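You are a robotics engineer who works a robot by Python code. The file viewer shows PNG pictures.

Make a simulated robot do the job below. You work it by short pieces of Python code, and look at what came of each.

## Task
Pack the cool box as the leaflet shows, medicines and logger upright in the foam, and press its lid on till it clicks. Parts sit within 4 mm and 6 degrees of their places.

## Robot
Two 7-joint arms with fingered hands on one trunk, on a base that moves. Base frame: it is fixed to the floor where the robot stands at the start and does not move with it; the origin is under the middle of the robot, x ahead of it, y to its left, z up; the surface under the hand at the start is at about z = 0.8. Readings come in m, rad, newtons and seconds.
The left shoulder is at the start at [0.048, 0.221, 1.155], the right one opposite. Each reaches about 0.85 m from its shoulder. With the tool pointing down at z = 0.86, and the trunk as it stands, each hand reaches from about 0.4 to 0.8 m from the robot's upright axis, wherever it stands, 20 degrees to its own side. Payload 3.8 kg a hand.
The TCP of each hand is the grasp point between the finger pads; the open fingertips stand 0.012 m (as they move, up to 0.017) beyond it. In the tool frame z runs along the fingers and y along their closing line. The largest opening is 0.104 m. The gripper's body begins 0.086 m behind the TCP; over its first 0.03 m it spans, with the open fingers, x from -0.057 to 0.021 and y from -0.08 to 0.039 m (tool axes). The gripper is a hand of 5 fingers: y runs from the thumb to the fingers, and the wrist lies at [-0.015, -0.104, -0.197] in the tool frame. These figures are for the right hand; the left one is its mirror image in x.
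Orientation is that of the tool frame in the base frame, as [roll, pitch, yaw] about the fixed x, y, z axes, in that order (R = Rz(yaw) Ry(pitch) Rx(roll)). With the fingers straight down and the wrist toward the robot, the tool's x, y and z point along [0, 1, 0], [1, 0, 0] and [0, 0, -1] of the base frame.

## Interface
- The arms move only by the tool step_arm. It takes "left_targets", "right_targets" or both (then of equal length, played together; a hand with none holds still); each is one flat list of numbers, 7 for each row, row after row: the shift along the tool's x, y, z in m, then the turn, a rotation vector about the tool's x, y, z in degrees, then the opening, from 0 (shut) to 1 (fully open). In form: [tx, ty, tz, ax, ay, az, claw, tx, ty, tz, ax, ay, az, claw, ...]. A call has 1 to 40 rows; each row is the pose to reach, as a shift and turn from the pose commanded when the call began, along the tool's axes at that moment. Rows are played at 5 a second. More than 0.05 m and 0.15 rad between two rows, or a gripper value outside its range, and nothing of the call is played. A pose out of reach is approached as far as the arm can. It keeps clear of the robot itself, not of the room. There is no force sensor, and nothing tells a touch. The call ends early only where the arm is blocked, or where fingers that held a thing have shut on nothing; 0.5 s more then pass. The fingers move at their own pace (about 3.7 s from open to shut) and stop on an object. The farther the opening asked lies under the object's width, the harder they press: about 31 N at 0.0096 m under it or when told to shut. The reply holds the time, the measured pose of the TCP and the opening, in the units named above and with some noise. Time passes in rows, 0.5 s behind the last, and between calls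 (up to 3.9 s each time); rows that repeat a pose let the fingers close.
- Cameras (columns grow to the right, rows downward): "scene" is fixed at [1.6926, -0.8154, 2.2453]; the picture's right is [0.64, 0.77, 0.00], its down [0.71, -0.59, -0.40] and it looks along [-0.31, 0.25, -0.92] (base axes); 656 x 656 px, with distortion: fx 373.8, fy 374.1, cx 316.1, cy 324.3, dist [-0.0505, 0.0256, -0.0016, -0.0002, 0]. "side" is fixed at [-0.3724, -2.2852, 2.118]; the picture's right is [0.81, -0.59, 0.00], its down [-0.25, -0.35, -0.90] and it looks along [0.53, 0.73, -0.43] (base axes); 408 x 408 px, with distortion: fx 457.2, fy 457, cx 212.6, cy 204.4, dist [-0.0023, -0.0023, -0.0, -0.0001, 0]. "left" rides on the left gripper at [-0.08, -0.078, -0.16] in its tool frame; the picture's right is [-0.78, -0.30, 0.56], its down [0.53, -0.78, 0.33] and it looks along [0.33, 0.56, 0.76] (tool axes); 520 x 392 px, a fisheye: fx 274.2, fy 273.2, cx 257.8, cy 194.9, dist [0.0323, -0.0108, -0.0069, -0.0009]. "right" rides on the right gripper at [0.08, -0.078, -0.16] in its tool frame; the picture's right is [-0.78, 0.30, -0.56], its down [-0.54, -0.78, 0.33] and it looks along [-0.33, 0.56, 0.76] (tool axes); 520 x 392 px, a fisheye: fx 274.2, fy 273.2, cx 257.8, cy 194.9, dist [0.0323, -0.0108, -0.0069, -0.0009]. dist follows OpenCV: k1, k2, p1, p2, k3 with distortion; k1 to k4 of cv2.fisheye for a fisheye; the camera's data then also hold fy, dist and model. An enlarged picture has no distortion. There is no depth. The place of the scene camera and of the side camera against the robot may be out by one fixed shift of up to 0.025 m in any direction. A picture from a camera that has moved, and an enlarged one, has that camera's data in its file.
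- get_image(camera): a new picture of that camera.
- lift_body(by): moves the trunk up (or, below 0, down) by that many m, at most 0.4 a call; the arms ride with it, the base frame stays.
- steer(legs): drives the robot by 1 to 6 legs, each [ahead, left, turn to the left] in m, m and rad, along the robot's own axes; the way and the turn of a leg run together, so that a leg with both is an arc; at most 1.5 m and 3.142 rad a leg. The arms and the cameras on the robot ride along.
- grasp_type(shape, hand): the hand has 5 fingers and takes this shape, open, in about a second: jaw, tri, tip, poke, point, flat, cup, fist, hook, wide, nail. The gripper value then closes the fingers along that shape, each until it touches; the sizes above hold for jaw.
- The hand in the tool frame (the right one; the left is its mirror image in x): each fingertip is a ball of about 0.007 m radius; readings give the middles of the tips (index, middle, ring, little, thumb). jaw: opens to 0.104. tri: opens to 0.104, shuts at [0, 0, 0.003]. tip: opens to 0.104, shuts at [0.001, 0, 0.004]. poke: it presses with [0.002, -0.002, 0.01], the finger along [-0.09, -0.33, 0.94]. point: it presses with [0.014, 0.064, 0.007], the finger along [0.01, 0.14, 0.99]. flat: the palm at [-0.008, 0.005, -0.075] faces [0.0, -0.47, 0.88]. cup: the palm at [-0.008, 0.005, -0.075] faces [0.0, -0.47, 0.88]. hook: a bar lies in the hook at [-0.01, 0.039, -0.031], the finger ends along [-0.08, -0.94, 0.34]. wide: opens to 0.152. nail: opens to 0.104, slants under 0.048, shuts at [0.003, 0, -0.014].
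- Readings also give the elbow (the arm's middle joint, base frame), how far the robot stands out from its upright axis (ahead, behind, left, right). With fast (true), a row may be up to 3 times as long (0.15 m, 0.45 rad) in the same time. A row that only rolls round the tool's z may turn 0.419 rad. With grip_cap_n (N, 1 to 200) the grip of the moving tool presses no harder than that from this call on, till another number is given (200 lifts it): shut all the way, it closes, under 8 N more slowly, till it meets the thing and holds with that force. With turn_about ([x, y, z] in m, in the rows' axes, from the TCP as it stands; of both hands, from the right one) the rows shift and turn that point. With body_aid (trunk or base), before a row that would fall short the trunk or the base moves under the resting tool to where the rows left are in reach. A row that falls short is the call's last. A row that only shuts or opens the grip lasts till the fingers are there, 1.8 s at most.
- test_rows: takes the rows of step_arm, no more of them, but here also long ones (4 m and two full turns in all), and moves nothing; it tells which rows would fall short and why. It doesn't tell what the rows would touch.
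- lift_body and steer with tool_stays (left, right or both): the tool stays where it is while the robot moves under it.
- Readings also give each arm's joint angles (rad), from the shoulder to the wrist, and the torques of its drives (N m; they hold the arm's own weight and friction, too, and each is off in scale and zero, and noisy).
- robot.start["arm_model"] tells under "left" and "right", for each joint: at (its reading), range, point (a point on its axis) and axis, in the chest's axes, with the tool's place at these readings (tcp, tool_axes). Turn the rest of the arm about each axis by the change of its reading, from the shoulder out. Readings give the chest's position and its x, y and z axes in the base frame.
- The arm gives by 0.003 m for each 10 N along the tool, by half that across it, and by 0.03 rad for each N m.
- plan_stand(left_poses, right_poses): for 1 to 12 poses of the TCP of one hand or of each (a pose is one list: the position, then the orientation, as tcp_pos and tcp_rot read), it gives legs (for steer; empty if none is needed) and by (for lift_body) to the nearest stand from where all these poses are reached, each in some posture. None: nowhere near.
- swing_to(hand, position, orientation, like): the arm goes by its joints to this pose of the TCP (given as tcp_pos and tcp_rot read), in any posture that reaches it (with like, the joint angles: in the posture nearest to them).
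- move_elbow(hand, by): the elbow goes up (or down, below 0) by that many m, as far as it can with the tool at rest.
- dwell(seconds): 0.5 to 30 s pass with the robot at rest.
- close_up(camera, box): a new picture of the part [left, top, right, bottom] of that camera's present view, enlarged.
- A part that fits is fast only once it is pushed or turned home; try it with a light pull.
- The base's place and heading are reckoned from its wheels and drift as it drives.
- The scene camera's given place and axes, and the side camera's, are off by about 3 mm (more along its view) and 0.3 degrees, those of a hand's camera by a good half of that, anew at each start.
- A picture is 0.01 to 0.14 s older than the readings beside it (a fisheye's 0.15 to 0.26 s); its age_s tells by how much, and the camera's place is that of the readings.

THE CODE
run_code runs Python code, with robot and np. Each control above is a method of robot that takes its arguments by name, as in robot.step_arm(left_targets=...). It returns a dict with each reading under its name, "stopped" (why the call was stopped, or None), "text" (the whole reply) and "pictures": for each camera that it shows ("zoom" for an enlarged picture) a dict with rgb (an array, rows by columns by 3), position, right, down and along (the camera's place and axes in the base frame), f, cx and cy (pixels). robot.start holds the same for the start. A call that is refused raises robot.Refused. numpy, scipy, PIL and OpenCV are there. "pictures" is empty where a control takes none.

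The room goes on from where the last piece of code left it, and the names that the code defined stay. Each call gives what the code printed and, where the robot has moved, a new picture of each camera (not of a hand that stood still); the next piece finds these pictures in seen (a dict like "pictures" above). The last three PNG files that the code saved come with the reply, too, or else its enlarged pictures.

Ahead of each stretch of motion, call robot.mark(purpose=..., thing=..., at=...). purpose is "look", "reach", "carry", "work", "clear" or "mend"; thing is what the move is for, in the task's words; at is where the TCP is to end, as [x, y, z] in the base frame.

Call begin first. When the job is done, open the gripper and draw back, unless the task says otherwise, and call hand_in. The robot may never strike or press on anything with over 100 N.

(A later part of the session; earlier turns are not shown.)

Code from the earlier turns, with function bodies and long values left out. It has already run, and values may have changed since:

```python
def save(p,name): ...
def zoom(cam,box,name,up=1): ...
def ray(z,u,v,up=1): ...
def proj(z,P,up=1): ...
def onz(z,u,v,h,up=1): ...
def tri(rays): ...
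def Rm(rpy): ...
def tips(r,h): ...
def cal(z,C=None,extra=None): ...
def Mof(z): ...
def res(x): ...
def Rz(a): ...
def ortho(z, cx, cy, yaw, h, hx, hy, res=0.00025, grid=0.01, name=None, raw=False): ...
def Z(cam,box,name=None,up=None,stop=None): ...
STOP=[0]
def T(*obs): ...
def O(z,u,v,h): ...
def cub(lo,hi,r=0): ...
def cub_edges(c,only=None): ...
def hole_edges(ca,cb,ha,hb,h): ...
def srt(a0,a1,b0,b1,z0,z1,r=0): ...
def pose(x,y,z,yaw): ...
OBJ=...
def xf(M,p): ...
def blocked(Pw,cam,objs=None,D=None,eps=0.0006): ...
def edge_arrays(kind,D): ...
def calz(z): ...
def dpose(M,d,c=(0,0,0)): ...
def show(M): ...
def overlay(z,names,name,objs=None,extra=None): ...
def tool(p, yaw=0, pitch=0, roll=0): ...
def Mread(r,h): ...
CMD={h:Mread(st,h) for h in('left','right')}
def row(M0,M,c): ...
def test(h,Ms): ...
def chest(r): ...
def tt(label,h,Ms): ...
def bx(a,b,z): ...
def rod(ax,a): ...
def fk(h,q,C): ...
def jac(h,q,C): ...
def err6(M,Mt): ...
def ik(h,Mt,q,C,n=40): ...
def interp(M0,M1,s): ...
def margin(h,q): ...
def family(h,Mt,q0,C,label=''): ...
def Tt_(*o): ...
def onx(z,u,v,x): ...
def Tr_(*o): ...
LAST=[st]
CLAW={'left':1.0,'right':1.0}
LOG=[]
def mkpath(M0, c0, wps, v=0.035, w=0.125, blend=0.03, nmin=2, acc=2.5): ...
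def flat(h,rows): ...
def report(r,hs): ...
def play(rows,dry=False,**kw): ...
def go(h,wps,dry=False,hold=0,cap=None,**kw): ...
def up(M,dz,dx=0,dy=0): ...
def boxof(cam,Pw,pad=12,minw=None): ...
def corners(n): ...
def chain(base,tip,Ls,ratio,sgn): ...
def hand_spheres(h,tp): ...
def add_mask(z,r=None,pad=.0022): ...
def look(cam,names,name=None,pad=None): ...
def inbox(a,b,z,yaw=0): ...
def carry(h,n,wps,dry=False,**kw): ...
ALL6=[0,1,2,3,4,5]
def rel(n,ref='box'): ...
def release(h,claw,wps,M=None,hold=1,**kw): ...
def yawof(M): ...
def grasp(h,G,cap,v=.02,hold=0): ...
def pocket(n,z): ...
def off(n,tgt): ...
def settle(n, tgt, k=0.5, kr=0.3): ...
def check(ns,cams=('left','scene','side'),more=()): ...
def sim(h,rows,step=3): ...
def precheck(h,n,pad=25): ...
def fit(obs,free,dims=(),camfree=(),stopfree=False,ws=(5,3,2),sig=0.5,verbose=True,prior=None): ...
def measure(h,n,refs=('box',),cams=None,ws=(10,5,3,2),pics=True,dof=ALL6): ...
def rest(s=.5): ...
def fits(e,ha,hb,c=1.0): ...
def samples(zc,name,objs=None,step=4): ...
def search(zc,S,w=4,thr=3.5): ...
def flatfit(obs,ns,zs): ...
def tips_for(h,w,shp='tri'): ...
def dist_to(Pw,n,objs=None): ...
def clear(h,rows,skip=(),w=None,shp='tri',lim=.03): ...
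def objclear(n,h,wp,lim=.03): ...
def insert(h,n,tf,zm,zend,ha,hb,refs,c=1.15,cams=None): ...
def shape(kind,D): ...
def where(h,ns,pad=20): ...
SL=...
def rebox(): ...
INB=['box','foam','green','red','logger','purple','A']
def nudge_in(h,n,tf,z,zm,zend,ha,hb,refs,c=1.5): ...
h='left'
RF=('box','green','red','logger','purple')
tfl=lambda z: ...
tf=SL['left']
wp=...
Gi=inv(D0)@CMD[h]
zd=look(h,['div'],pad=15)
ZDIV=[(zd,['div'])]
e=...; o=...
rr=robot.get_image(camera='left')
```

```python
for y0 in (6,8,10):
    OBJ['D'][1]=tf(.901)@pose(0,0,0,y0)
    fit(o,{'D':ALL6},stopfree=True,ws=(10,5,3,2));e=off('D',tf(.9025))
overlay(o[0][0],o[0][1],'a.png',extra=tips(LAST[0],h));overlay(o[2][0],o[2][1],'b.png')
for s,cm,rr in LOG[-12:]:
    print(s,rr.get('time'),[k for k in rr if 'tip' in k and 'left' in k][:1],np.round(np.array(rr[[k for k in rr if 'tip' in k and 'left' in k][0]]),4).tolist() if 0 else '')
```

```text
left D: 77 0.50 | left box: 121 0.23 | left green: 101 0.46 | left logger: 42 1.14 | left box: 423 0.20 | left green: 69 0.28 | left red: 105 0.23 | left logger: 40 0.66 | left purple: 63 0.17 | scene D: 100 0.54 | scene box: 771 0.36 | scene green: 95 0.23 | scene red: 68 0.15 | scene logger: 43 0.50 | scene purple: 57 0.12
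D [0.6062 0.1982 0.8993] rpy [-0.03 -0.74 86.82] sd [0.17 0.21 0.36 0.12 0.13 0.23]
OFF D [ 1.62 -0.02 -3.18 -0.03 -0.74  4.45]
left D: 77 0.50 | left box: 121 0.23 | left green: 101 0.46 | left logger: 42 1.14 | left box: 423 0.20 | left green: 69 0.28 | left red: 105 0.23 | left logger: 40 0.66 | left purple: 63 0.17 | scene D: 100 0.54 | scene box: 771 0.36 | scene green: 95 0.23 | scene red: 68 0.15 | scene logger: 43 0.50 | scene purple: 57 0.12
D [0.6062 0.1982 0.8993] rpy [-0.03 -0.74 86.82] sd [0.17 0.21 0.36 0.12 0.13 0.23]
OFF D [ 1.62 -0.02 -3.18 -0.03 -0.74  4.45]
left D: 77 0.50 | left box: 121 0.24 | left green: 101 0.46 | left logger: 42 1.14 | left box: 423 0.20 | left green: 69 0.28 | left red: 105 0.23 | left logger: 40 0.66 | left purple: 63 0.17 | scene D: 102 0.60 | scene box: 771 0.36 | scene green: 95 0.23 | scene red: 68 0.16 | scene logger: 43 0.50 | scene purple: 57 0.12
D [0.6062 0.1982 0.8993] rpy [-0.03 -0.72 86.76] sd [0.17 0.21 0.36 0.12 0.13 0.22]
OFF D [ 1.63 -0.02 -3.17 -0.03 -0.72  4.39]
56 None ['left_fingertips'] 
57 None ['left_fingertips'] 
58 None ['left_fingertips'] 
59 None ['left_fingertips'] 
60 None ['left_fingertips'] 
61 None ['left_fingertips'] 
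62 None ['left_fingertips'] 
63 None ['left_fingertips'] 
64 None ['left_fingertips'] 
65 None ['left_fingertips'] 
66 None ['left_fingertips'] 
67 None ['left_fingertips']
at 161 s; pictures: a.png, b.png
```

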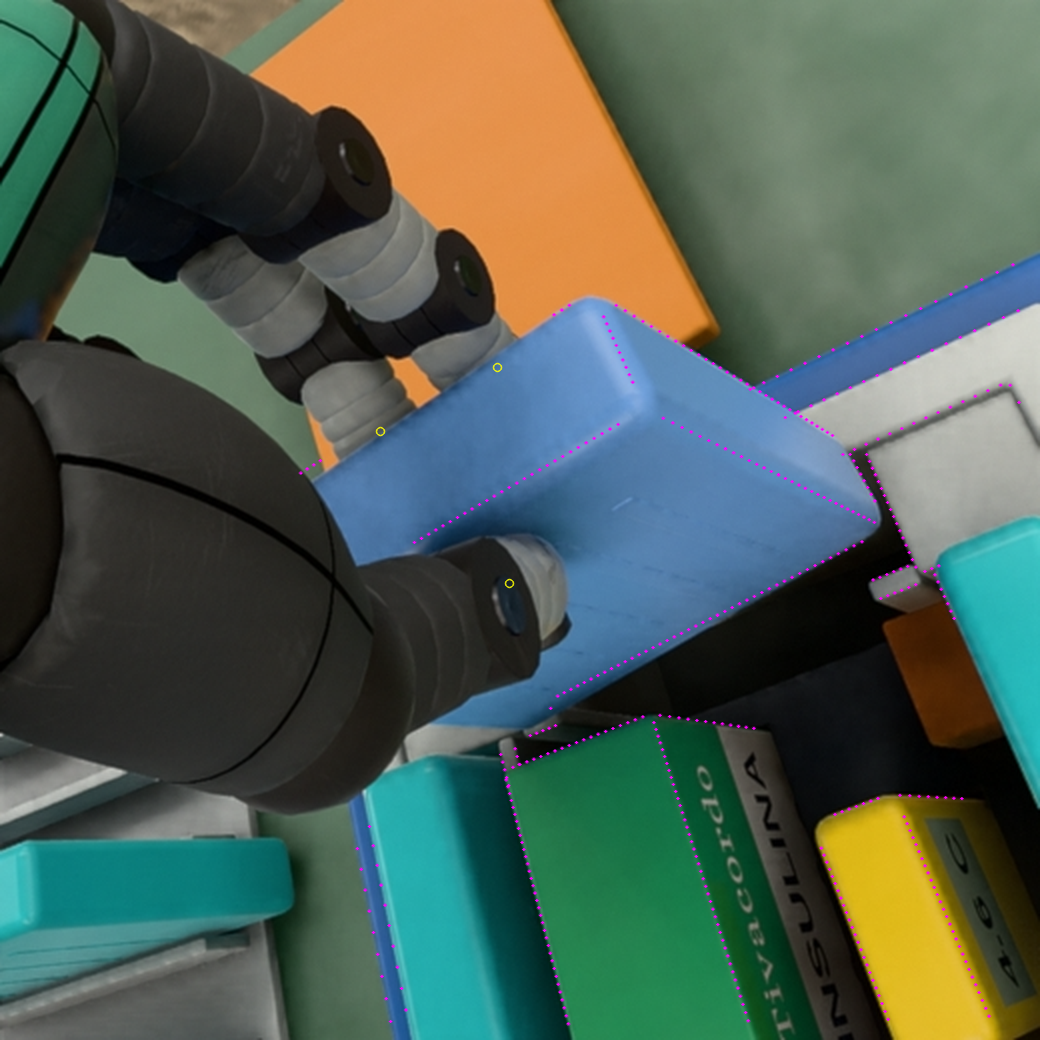

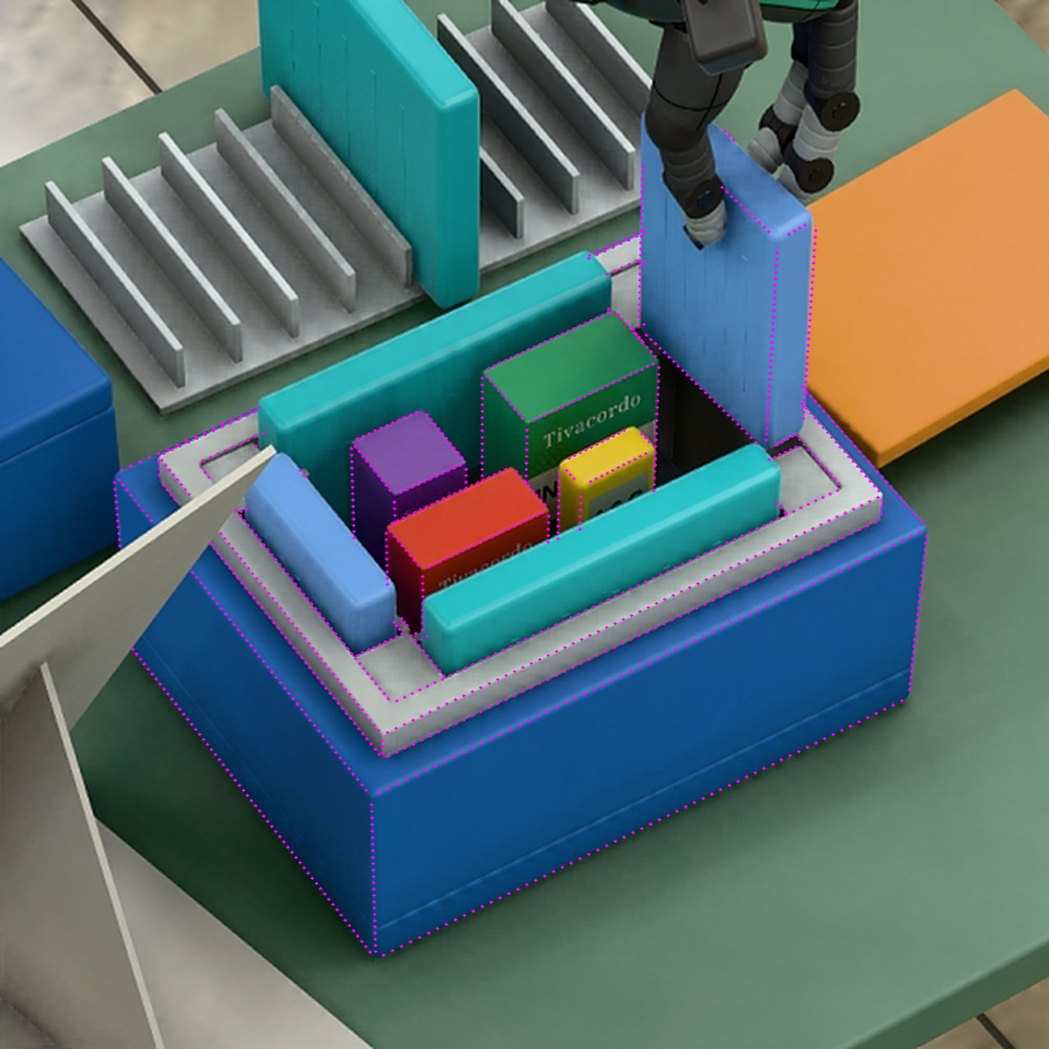

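```python
Dm=OBJ['D'][1].copy()
for oo,lab in((o[:2],'hand'),(o[2:],'scene')):
    OBJ['D'][1]=Dm.copy()
    fit(oo,{'D':ALL6},stopfree=True,ws=(10,5,3,2));e=off('D',tf(.9025));print(lab,oo[0][0].get('age_s'))
OBJ['D'][1]=Dm
print(yawof(tf(.9)), np.degrees(np.arctan2(CMD[h][1,1],CMD[h][0,1])))
for s,cm,rr in LOG[-16:]:
    print(s,np.round(np.array(rr['left_fingertips'])[[0,1,4]]*1000,1).tolist())
```

```text
left D: 107 0.22 | left box: 121 0.23 | left green: 101 0.46 | left logger: 41 1.15 | left box: 423 0.20 | left green: 69 0.28 | left red: 105 0.22 | left logger: 40 0.66 | left purple: 63 0.16
D [0.6058 0.1971 0.8982] rpy [ 0.11 -0.48 89.32] sd [0.44 0.71 2.55 0.48 0.22 0.19]
OFF D [ 0.43  0.21 -4.34  0.11 -0.48  6.95]
hand 0.203
scene D: 104 0.13 | scene box: 772 0.36 | scene green: 95 0.22 | scene red: 68 0.16 | scene logger: 43 0.49 | scene purple: 57 0.13
D [0.6115 0.1941 0.9052] rpy [-1.19 -1.28 86.26] sd [2.85 2.69 3.7  0.29 0.47 0.25]
OFF D [-1.71 -5.85  2.71 -1.19 -1.28  3.89]
scene 0.076
82.36999999999999 87.27812413845668
52 [[-7.7, 12.9, 3.8], [7.7, 13.8, 4.7], [0.4, -15.7, 3.8]]
53 [[-7.7, 12.9, 3.8], [9.5, 13.6, 3.0], [0.4, -15.7, 3.8]]
54 [[-7.7, 12.9, 3.8], [9.5, 13.6, 3.0], [0.4, -15.7, 3.8]]
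55 [[-8.9, 13.6, 4.0], [9.5, 13.6, 3.0], [0.4, -15.7, 3.8]]
56 [[-8.9, 13.6, 4.0], [9.5, 13.6, 3.0], [0.4, -15.7, 3.8]]
57 [[-8.1, 22.6, 4.0], [8.9, 23.2, 4.3], [-0.6, -24.0, 3.0]]
58 [[-8.1, 22.6, 4.0], [8.9, 23.2, 4.3], [-0.6, -24.0, 3.0]]
59 [[-8.6, 13.7, 3.8], [8.2, 14.2, 4.1], [0.2, -15.4, 3.1]]
60 [[-8.6, 13.7, 3.8], [8.2, 14.2, 4.1], [0.2, -15.4, 3.1]]
61 [[-8.6, 13.7, 3.8], [8.2, 14.2, 4.1], [0.2, -15.4, 3.1]]
62 [[-8.6, 13.7, 3.8], [8.2, 14.2, 4.1], [0.2, -15.4, 3.1]]
63 [[-8.1, 22.2, 4.5], [7.9, 21.7, 3.3], [-0.3, -22.9, 2.6]]
64 [[-7.9, 22.7, 4.7], [8.1, 24.1, 4.0], [-0.5, -25.1, 2.9]]
65 [[-10.3, 13.2, 5.3], [9.4, 13.6, 3.1], [0.0, -16.4, 2.5]]
66 [[-10.1, 12.1, 5.0], [8.7, 14.3, 4.3], [0.9, -15.9, 2.9]]
67 [[-11.8, 12.1, 3.9], [9.1, 13.2, 3.5], [-1.8, -16.0, 4.5]]
at 161 s; pictures: none, as the robot has not moved
```

```python
OBJ['D'][1]=tf(.8995)@pose(.001,0,0,3.8)
r=carry(h,'D',[(tf(.8998),.003),(tf(.889),.004)],acc=1.2,cap=15,w=.04)
o=measure(h,'D',refs=RF,ws=(14,10,5,3,2));e=off('D',tf(.889))
```

```text
left tcp [0.6134, 0.1952, 0.9817] err mm [ 0.3  0.3 -0.5] deg [ 0.15 -0.    0.01] w 0.0101 elbow [0.3221, 0.2836, 1.2315]
  q [2.021, 0.297, -2.054, 1.122, 1.487, -1.756, 2.164] tau [19.28, -1.03, 5.43, -3.11, -0.77, -0.39, 0.06]
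  tips [[-0.008, 0.013, 0.0053], [0.0086, 0.013, 0.0045], [0.0246, -0.004, -0.0643], [0.0379, -0.0048, -0.0704], [-0.0013, -0.0167, 0.0036]]
  chest [0.0084, 0.0003, 1.1581] stopped None t 162.4
left D: 126 0.25 | left box: 126 0.23 | left green: 104 0.25 | left logger: 51 1.33 | left box: 414 0.29 | left green: 65 0.27 | left red: 100 0.12 | left logger: 34 0.71 | left purple: 60 0.17 | scene D: 93 0.26 | scene box: 774 0.36 | scene green: 95 0.23 | scene red: 68 0.14 | scene logger: 44 0.48 | scene purple: 55 0.15
D [0.6063 0.1966 0.892 ] rpy [ 0.3  -1.57 83.46] sd [0.13 0.17 0.45 0.12 0.13 0.16]
OFF D [ 0.03 -0.32  2.98  0.3  -1.57  1.09]
at 162 s; pictures: scene, left, side, a.png, b.png
```

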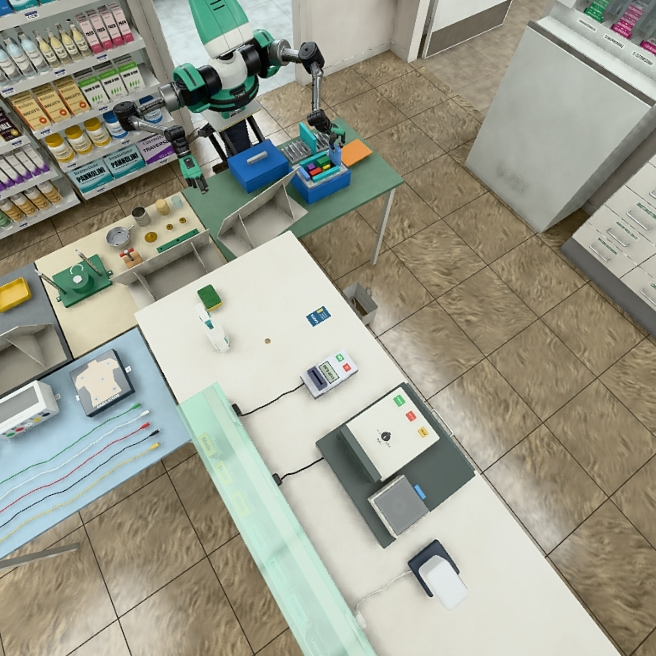

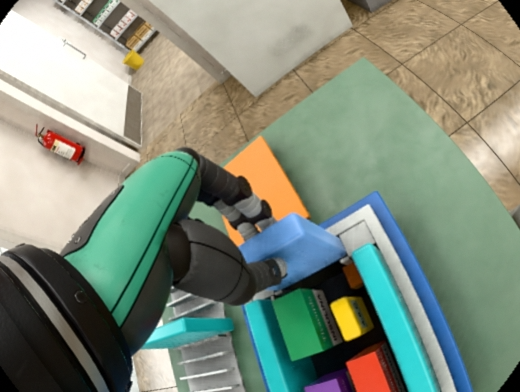

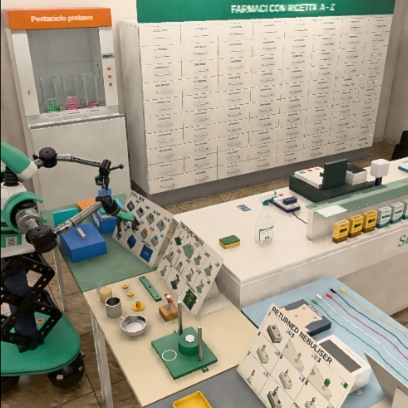

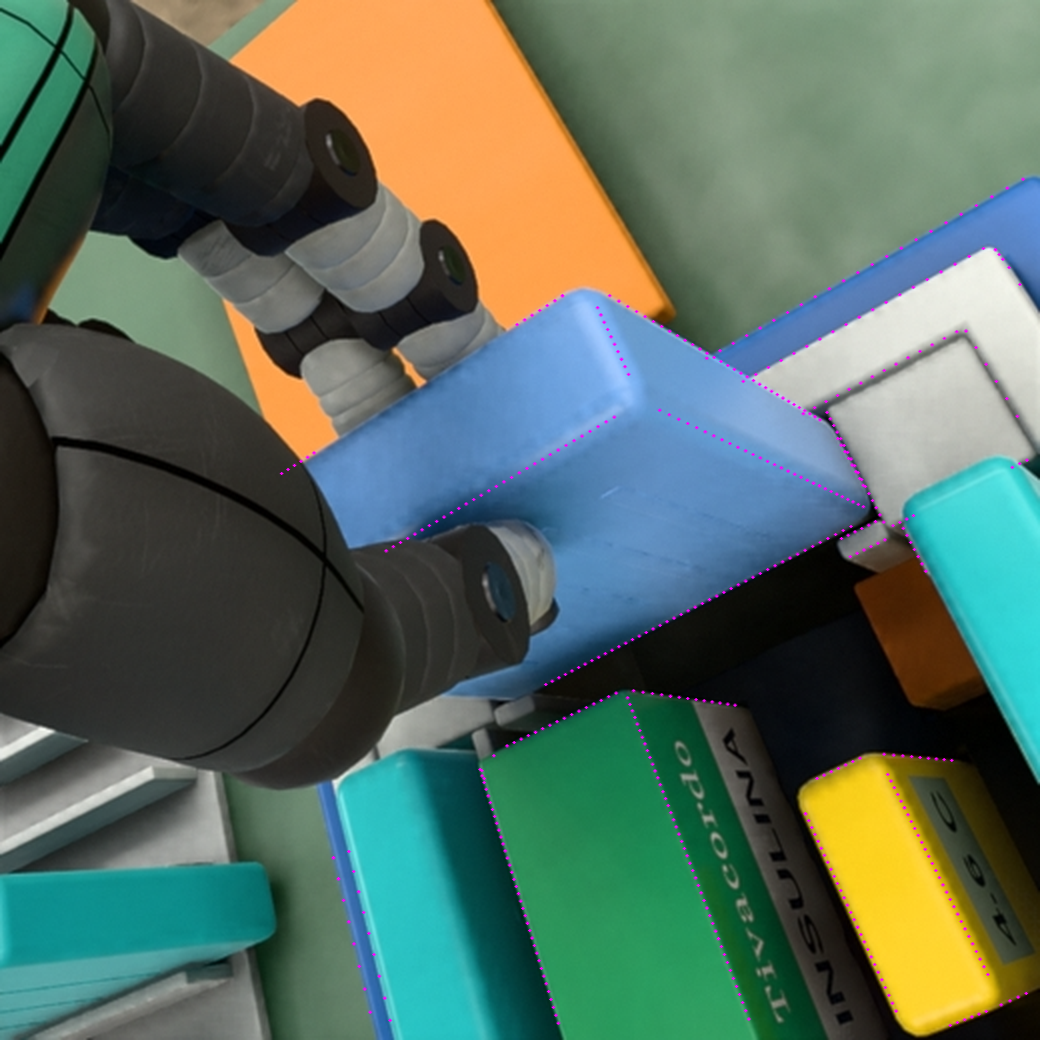

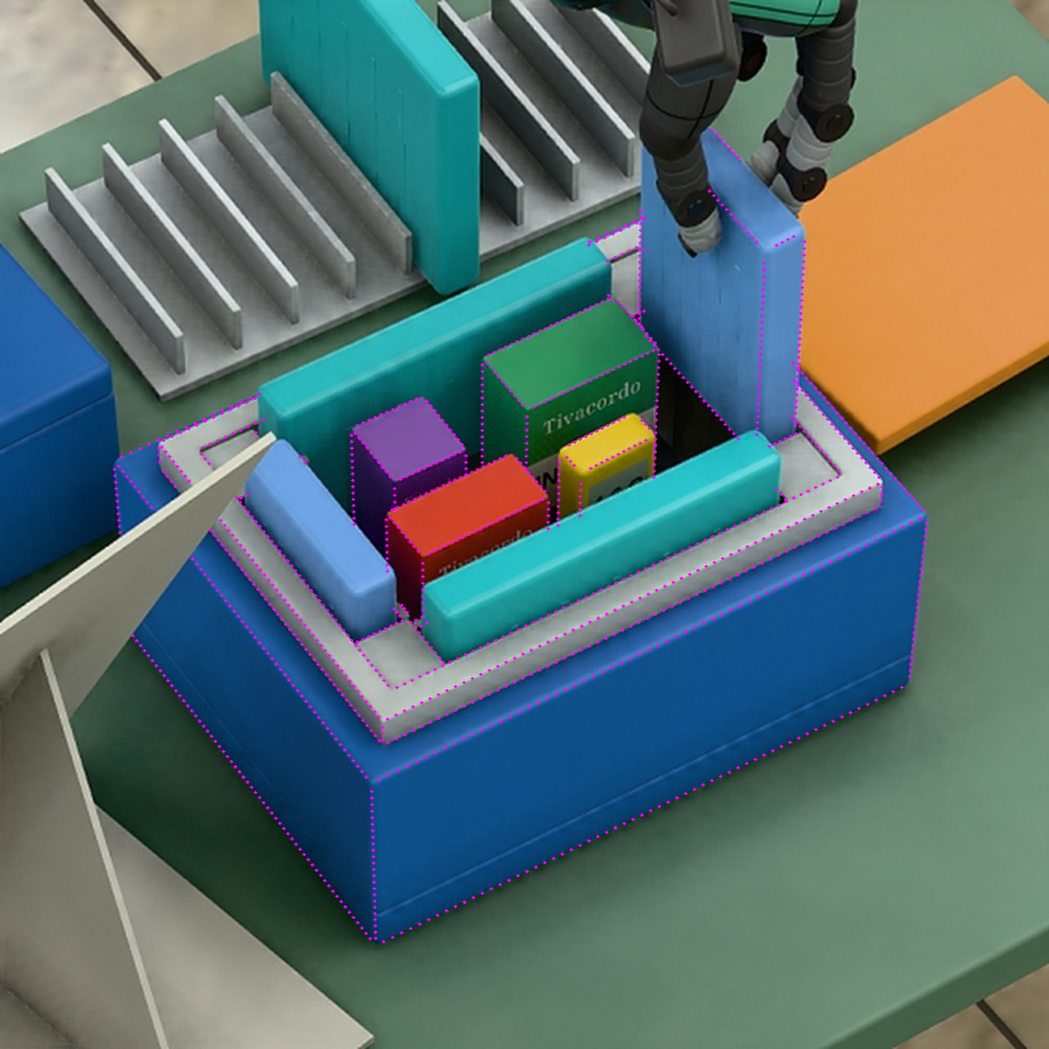

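```python
settle('D',tf(.8915),.4,.7);OBJ['D'][1][2,3]=.8915
r=carry(h,'D',[(tf(.882),.006),(tf(.8245),.014)],acc=1.5)
o=measure(h,'D',refs=RF);e=off('D',tf(.8245))
clear(h,[(CMD[h],.26)],skip=('D',))
```

```text
left tcp [0.6138, 0.1967, 0.9144] err mm [ 0.9  0.1 -0.9] deg [ 0.1  -0.37 -0.3 ] w 0.01 elbow [0.3319, 0.2864, 1.2057]
  q [1.922, 0.312, -2.086, 1.15, 1.447, -1.641, 2.225] tau [19.04, -0.92, 5.99, -2.67, -0.73, -0.47, 0.01]
  tips [[-0.008, 0.013, 0.0053], [0.0086, 0.013, 0.0045], [0.0246, -0.004, -0.0643], [0.0379, -0.0048, -0.0704], [0.0, -0.0167, 0.0043]]
  chest [0.0082, 0.0003, 1.1587] stopped None t 164.2
left D: 42 0.62 | left box: 135 0.30 | left green: 54 0.57 | left logger: 65 1.65 | left box: 376 0.29 | left green: 42 0.29 | left red: 109 0.26 | left logger: 35 0.57 | left purple: 57 0.15 | scene D: 22 0.34 | scene box: 768 0.26 | scene green: 76 0.20 | scene red: 68 0.11 | scene logger: 43 0.46 | scene purple: 58 0.13
D [0.6055 0.2005 0.8282] rpy [ 0.4  -4.22 83.15] sd [1.32 1.79 1.25 1.31 0.83 0.56]
OFF D [ 3.79  0.93  3.69  0.4  -4.22  0.78]
clear {'box': (0.0045, 0, [-8.0, 20.0, 4.0]), 'green': (0.0052, 0, [0.0, -24.0, -2.0]), 'logger': (0.0127, 0, [0.0, -30.0, -11.0])}
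at 164 s; pictures: scene, left, side, a.png, b.png
```

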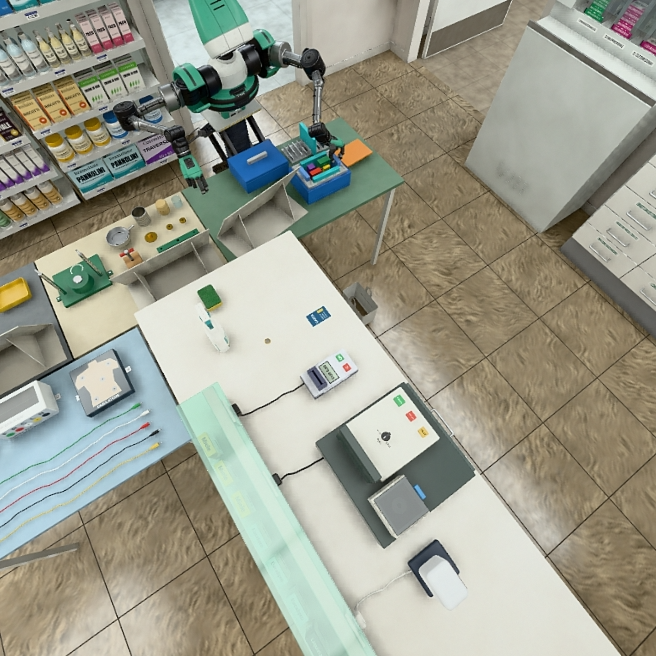

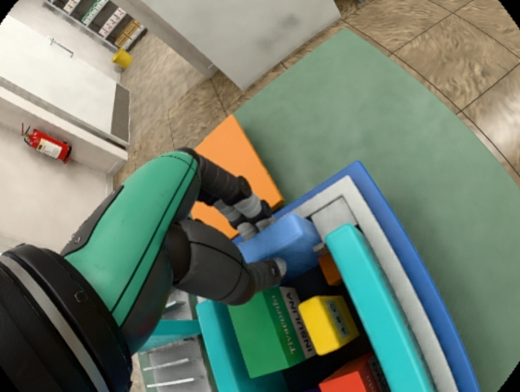

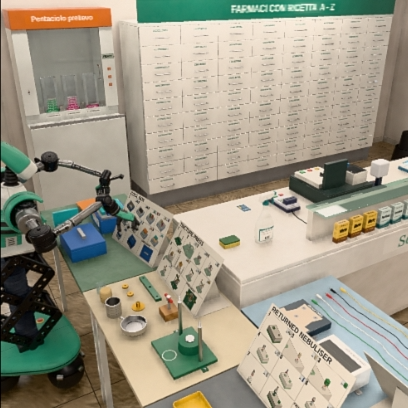

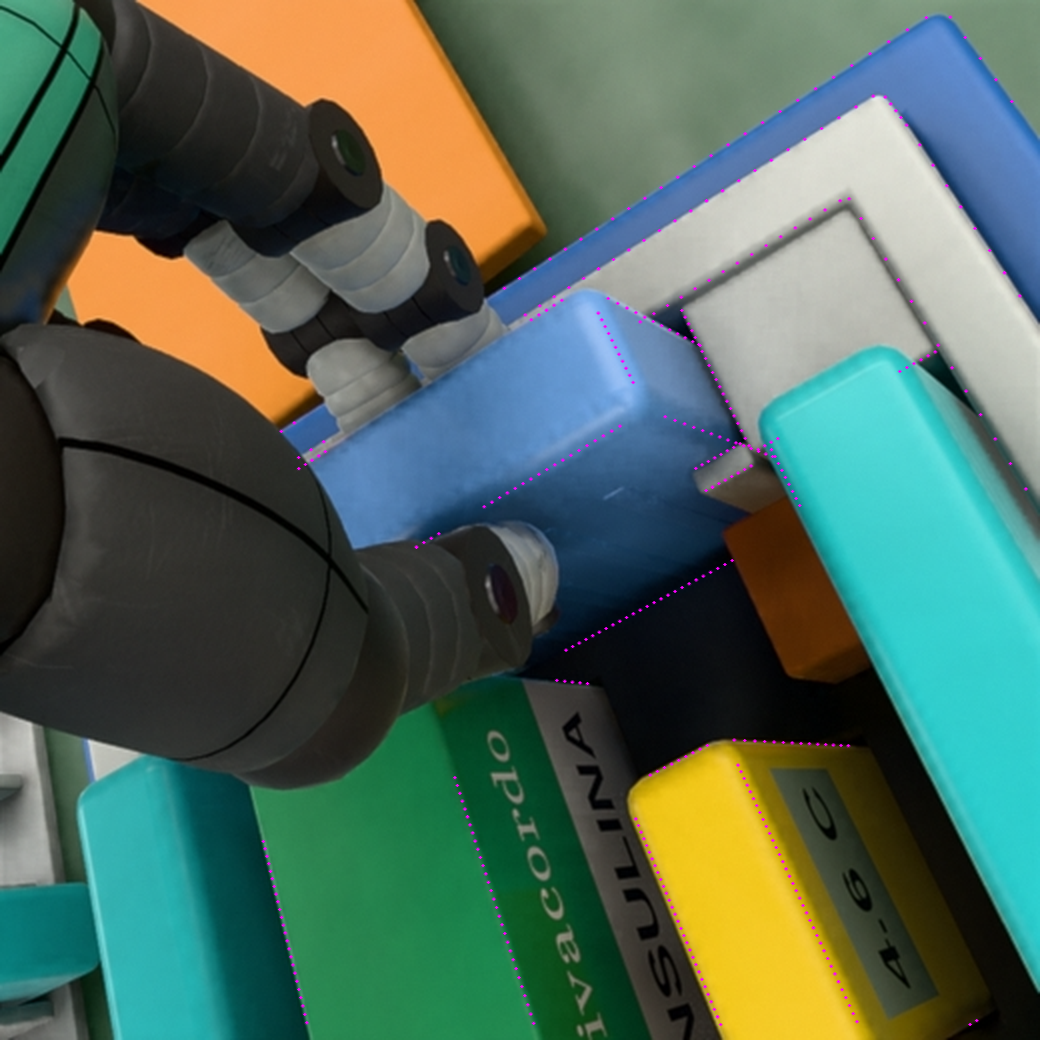

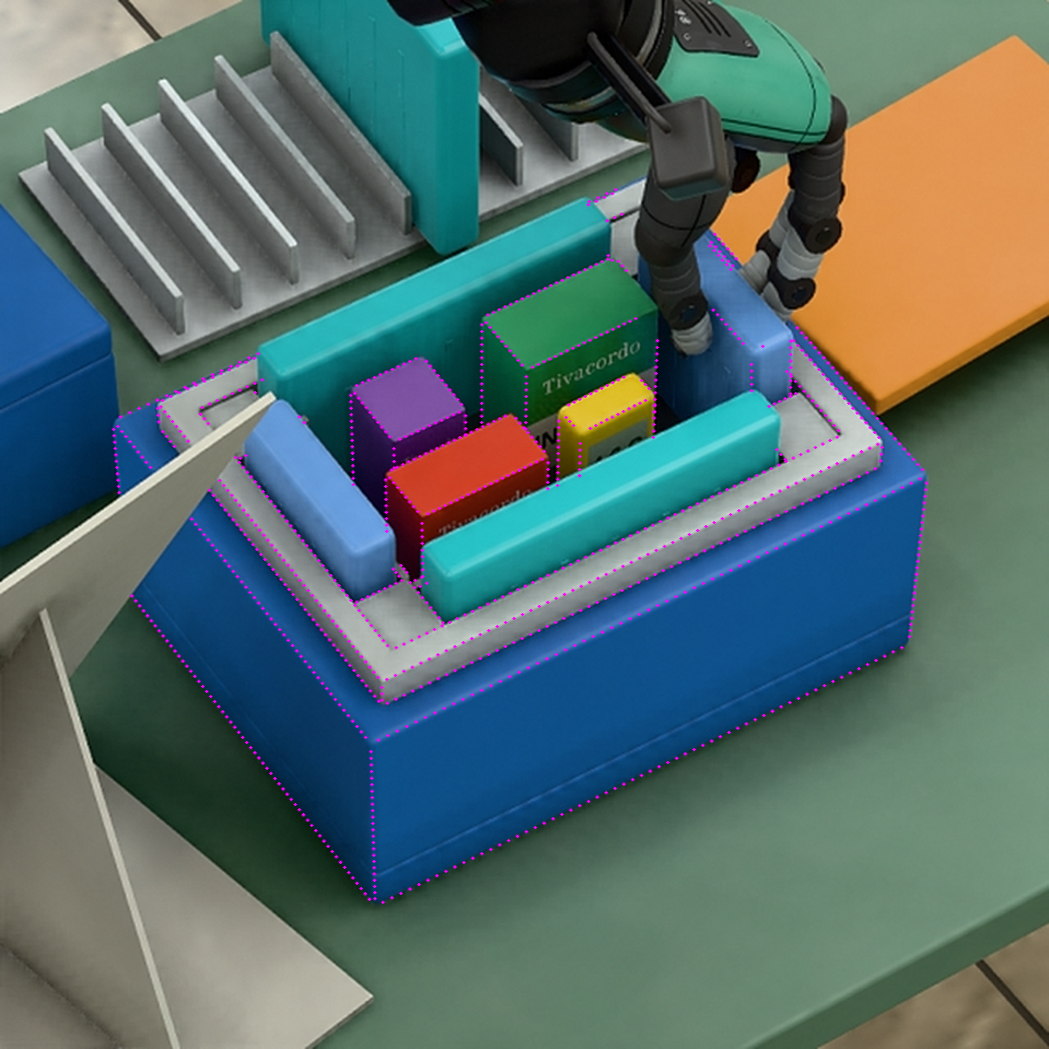

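```python
M=CMD[h]
robot.mark(purpose='clear',thing='second short cold pack',at=[float(x) for x in up(M,.03)[:3,3]])
r=release(h,.26,[(up(M,.015),.26,.012),(up(M,.03),.28,.02)],M=M,hold=1,acc=1.0)
OBJ['D'][1]=SL['left'](.82)
DV=OBJ['div'][1].copy()
PV=tool(xf(DV,[0,0,.06]),yawof(DV))
robot.mark(purpose='reach',thing='divider',at=[float(x) for x in xf(DV,[0,0,0])])
wp=[(up(M,.04,0,.015),.34,.02),(tool([.575,.32,.945],25),.75),(PV,1.0)]
rows=mkpath(CMD[h],CLAW[h],wp,w=.14);clear(h,rows)
r=go(h,wp,w=.14)
r=robot.grasp_type(shape='wide',hand='left');STOP[0]+=1;LAST[0]=r;CLAW[h]=1.0;report(r,[h])
o=check(['D'],cams=('scene',),more=('green','logger','red','purple'));flatfit(o,['D'],[.82]);INB.append('D');rebox()
z=look(h,['div'],pad=40);overlay(z,['div'],'b.png',extra=tips(LAST[0],h))
Z('scene',[300,80,400,180],'c.png');
```

```text
left tcp [0.6142, 0.1965, 0.9448] err mm [ 1.3 -0.1 -0.5] deg [-0.01 -0.35 -0.3 ] w 0.0275 elbow [0.3246, 0.2888, 1.217]
  q [1.984, 0.316, -2.091, 1.162, 1.484, -1.67, 2.203] tau [18.4, -0.82, 5.26, -2.77, -0.68, -0.53, 0.0]
  tips [[-0.0091, 0.0222, 0.0042], [0.0089, 0.0209, 0.0043], [0.0256, -0.0084, -0.0556], [0.0377, -0.0084, -0.0623], [-0.0004, -0.0228, 0.0034]]
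  chest [0.0081, 0.0003, 1.1583] stopped None t 166.5
clear {'green': (0.0243, 0, [0.0, -23.0, 3.0]), 'D': (0.0189, 0, [0.0, -23.0, 3.0])}
left tcp [0.5631, 0.3647, 0.8806] err mm [ 1.   1.1 -0.2] deg [-0.06 -0.15 -0.04] w 0.095 elbow [0.1605, 0.4923, 1.171]
  q [2.014, 1.255, -2.154, 1.731, 1.246, -0.698, 0.621] tau [11.86, -3.16, 8.05, -0.42, -0.31, 0.66, 0.06]
  tips [[-0.0084, 0.0594, 0.003], [0.0072, 0.059, 0.0038], [0.0256, -0.0084, -0.0556], [0.0377, -0.0084, -0.0623], [-0.0002, -0.0601, 0.0005]]
  chest [0.009, 0.0003, 1.1598] stopped None t 169.9
left tcp [0.5634, 0.3643, 0.8807] err mm [ 1.3  0.7 -0.1] deg [-0.06 -0.15 -0.04] w 0.1503 elbow [0.1605, 0.4923, 1.171]
  q [2.014, 1.253, -2.154, 1.731, 1.246, -0.698, 0.623] tau [12.52, -3.32, 7.86, -0.28, -0.44, 0.68, 0.05]
  tips [[-0.0059, 0.0832, -0.0141], [0.011, 0.0819, -0.0133], [0.0291, 0.0779, -0.0133], [0.0474, 0.0688, -0.0286], [0.0016, -0.0834, -0.0146]]
  chest [0.0092, 0.0003, 1.1598] stopped None t 171.2
box [0.5941 0.1081 0.8   ] rpy [ 0.    0.   -7.62]
D in box: mm [-1.08 88.14 19.57] rpy [ 0.78  0.99 89.18]
green in box: mm [-22.27  36.68  24.  ] rpy [0.   0.   0.34]
logger in box: mm [21.2 25.4 24. ] rpy [0.   0.   0.74]
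red in box: mm [ 21.88 -37.    24.  ] rpy [0.   0.   0.28]
purple in box: mm [-21.24 -36.2   24.  ] rpy [ 0.    0.   -0.72]
D in box: mm [ 0.2  89.68 20.  ] rpy [ 0.    0.   89.34]
at 171 s; pictures: scene, left, side, a.png, b.png, c.png
```

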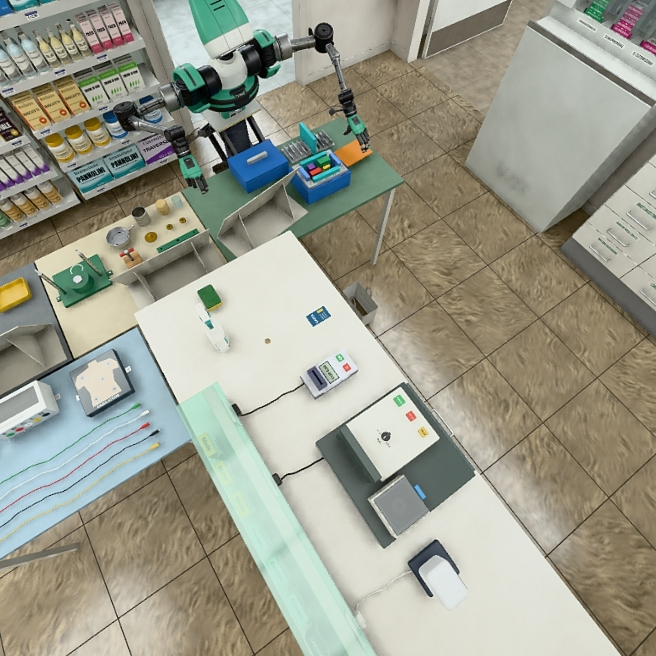

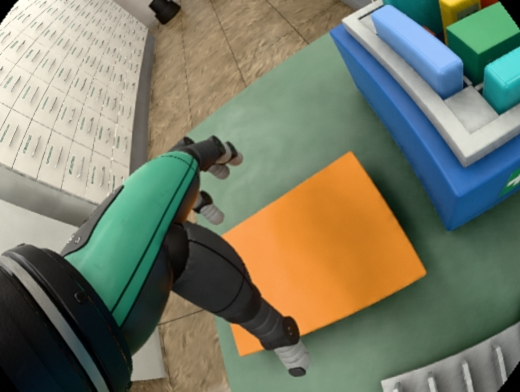

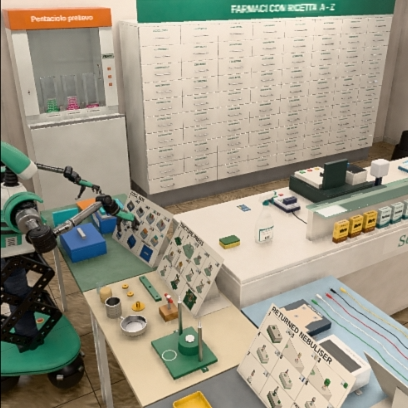

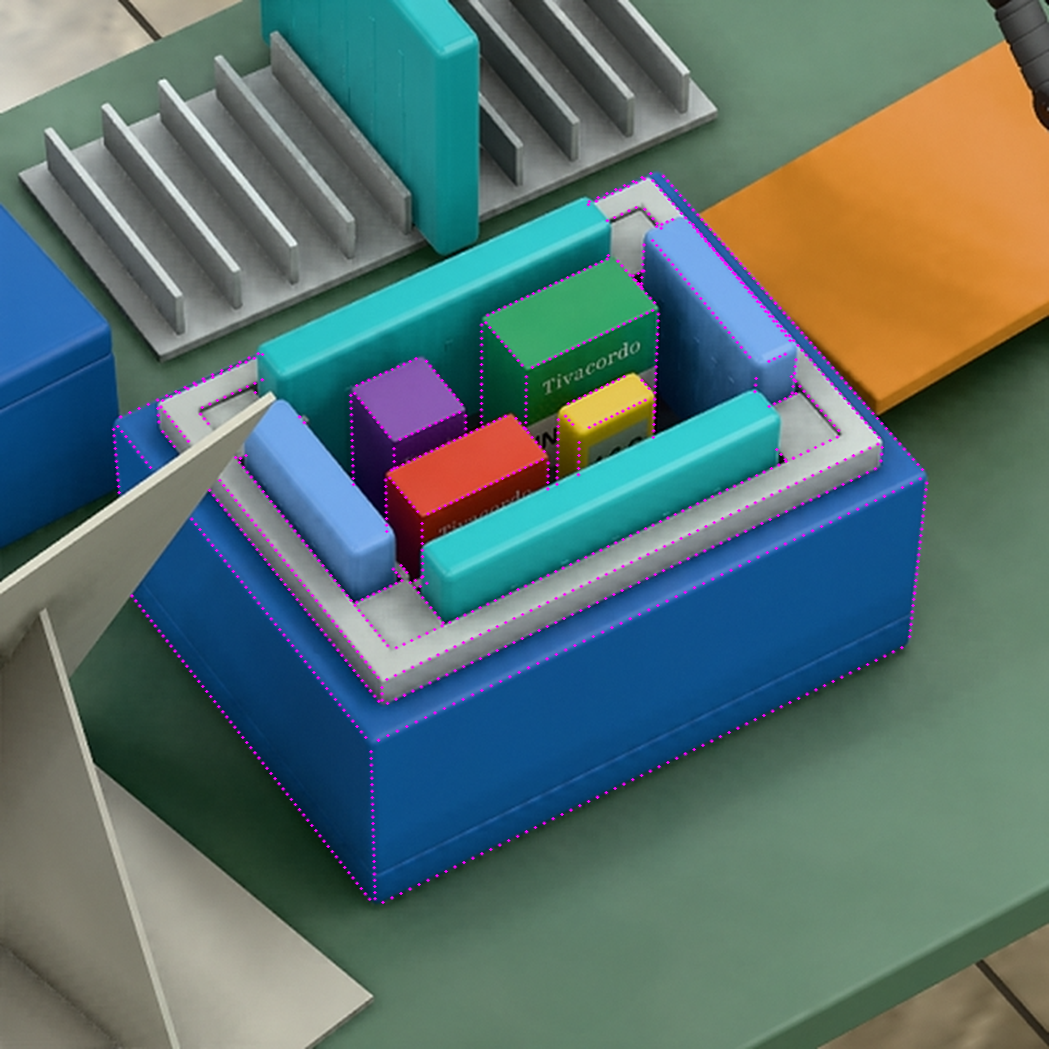

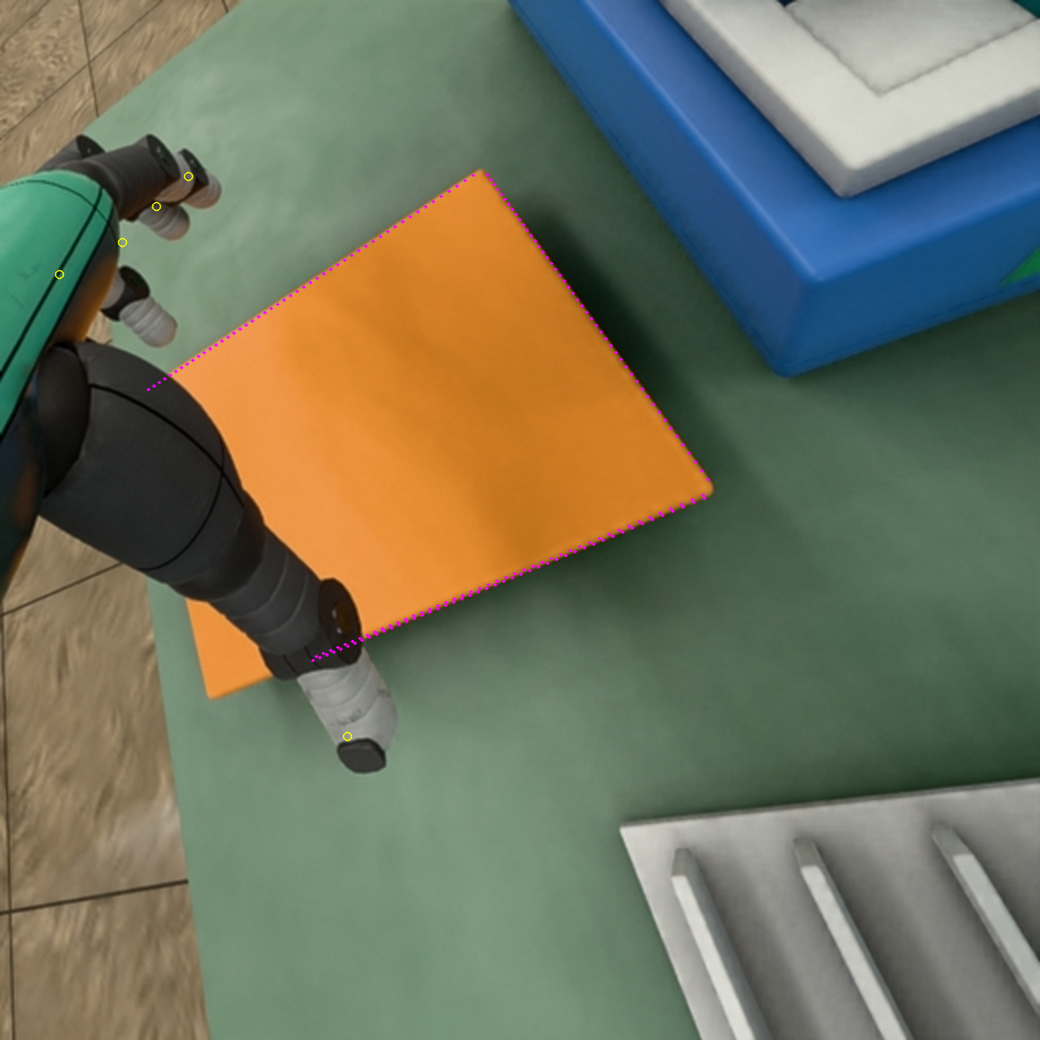

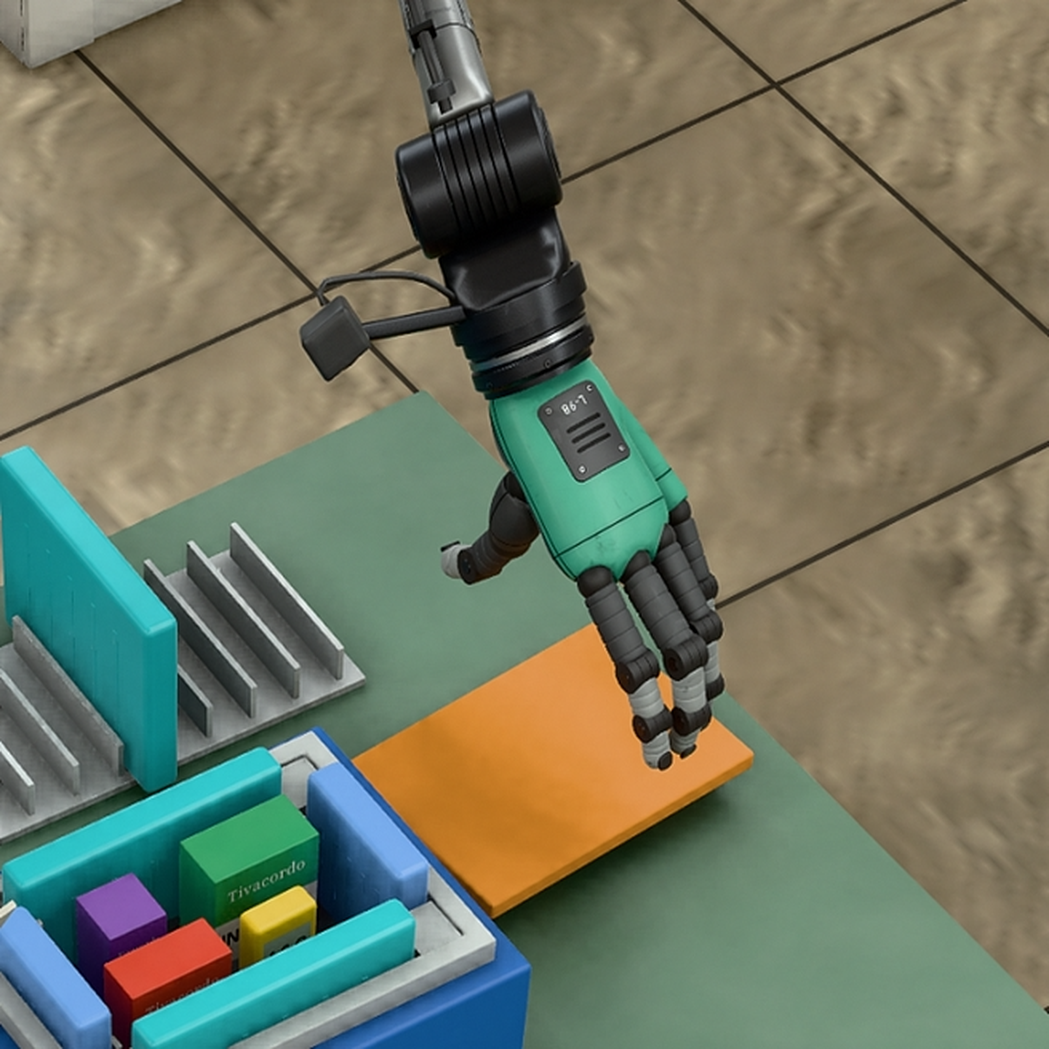

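```python
obs=ZDIV+[(look(h,['div'],pad=15),['div']),(look('scene',['div','box']),['div','box'])]
zb=Z(h,[320,0,520,230],'c.png');obs.append((zb,['box','D']))
fit(obs,{'div':ALL6},stopfree=True,ws=(6,3,2));print(show(OBJ['div'][1]),show(DV))
OBJ['div'][1]=DV.copy()
e=where(h,['div'])
```

```text
left div: 213 0.24 | left div: 179 0.21 | scene div: 181 0.15 | scene box: 789 0.31 | left box: 428 0.18 | left D: 61 0.57
div [0.5622 0.3635 0.8209] rpy [ 0.14  0.05 -2.17] sd [0.15 0.14 0.21 0.13 0.17 0.1 ]
[0.5622 0.3635 0.8209] rpy [ 0.14  0.05 -2.17] [0.5621 0.3636 0.8208] rpy [ 0.    0.   -2.13]
left div: 180 0.15
seen tcp minus commanded mm [ 1.2  0.9 -1. ]
at 171 s; pictures: c.png, a.png
```

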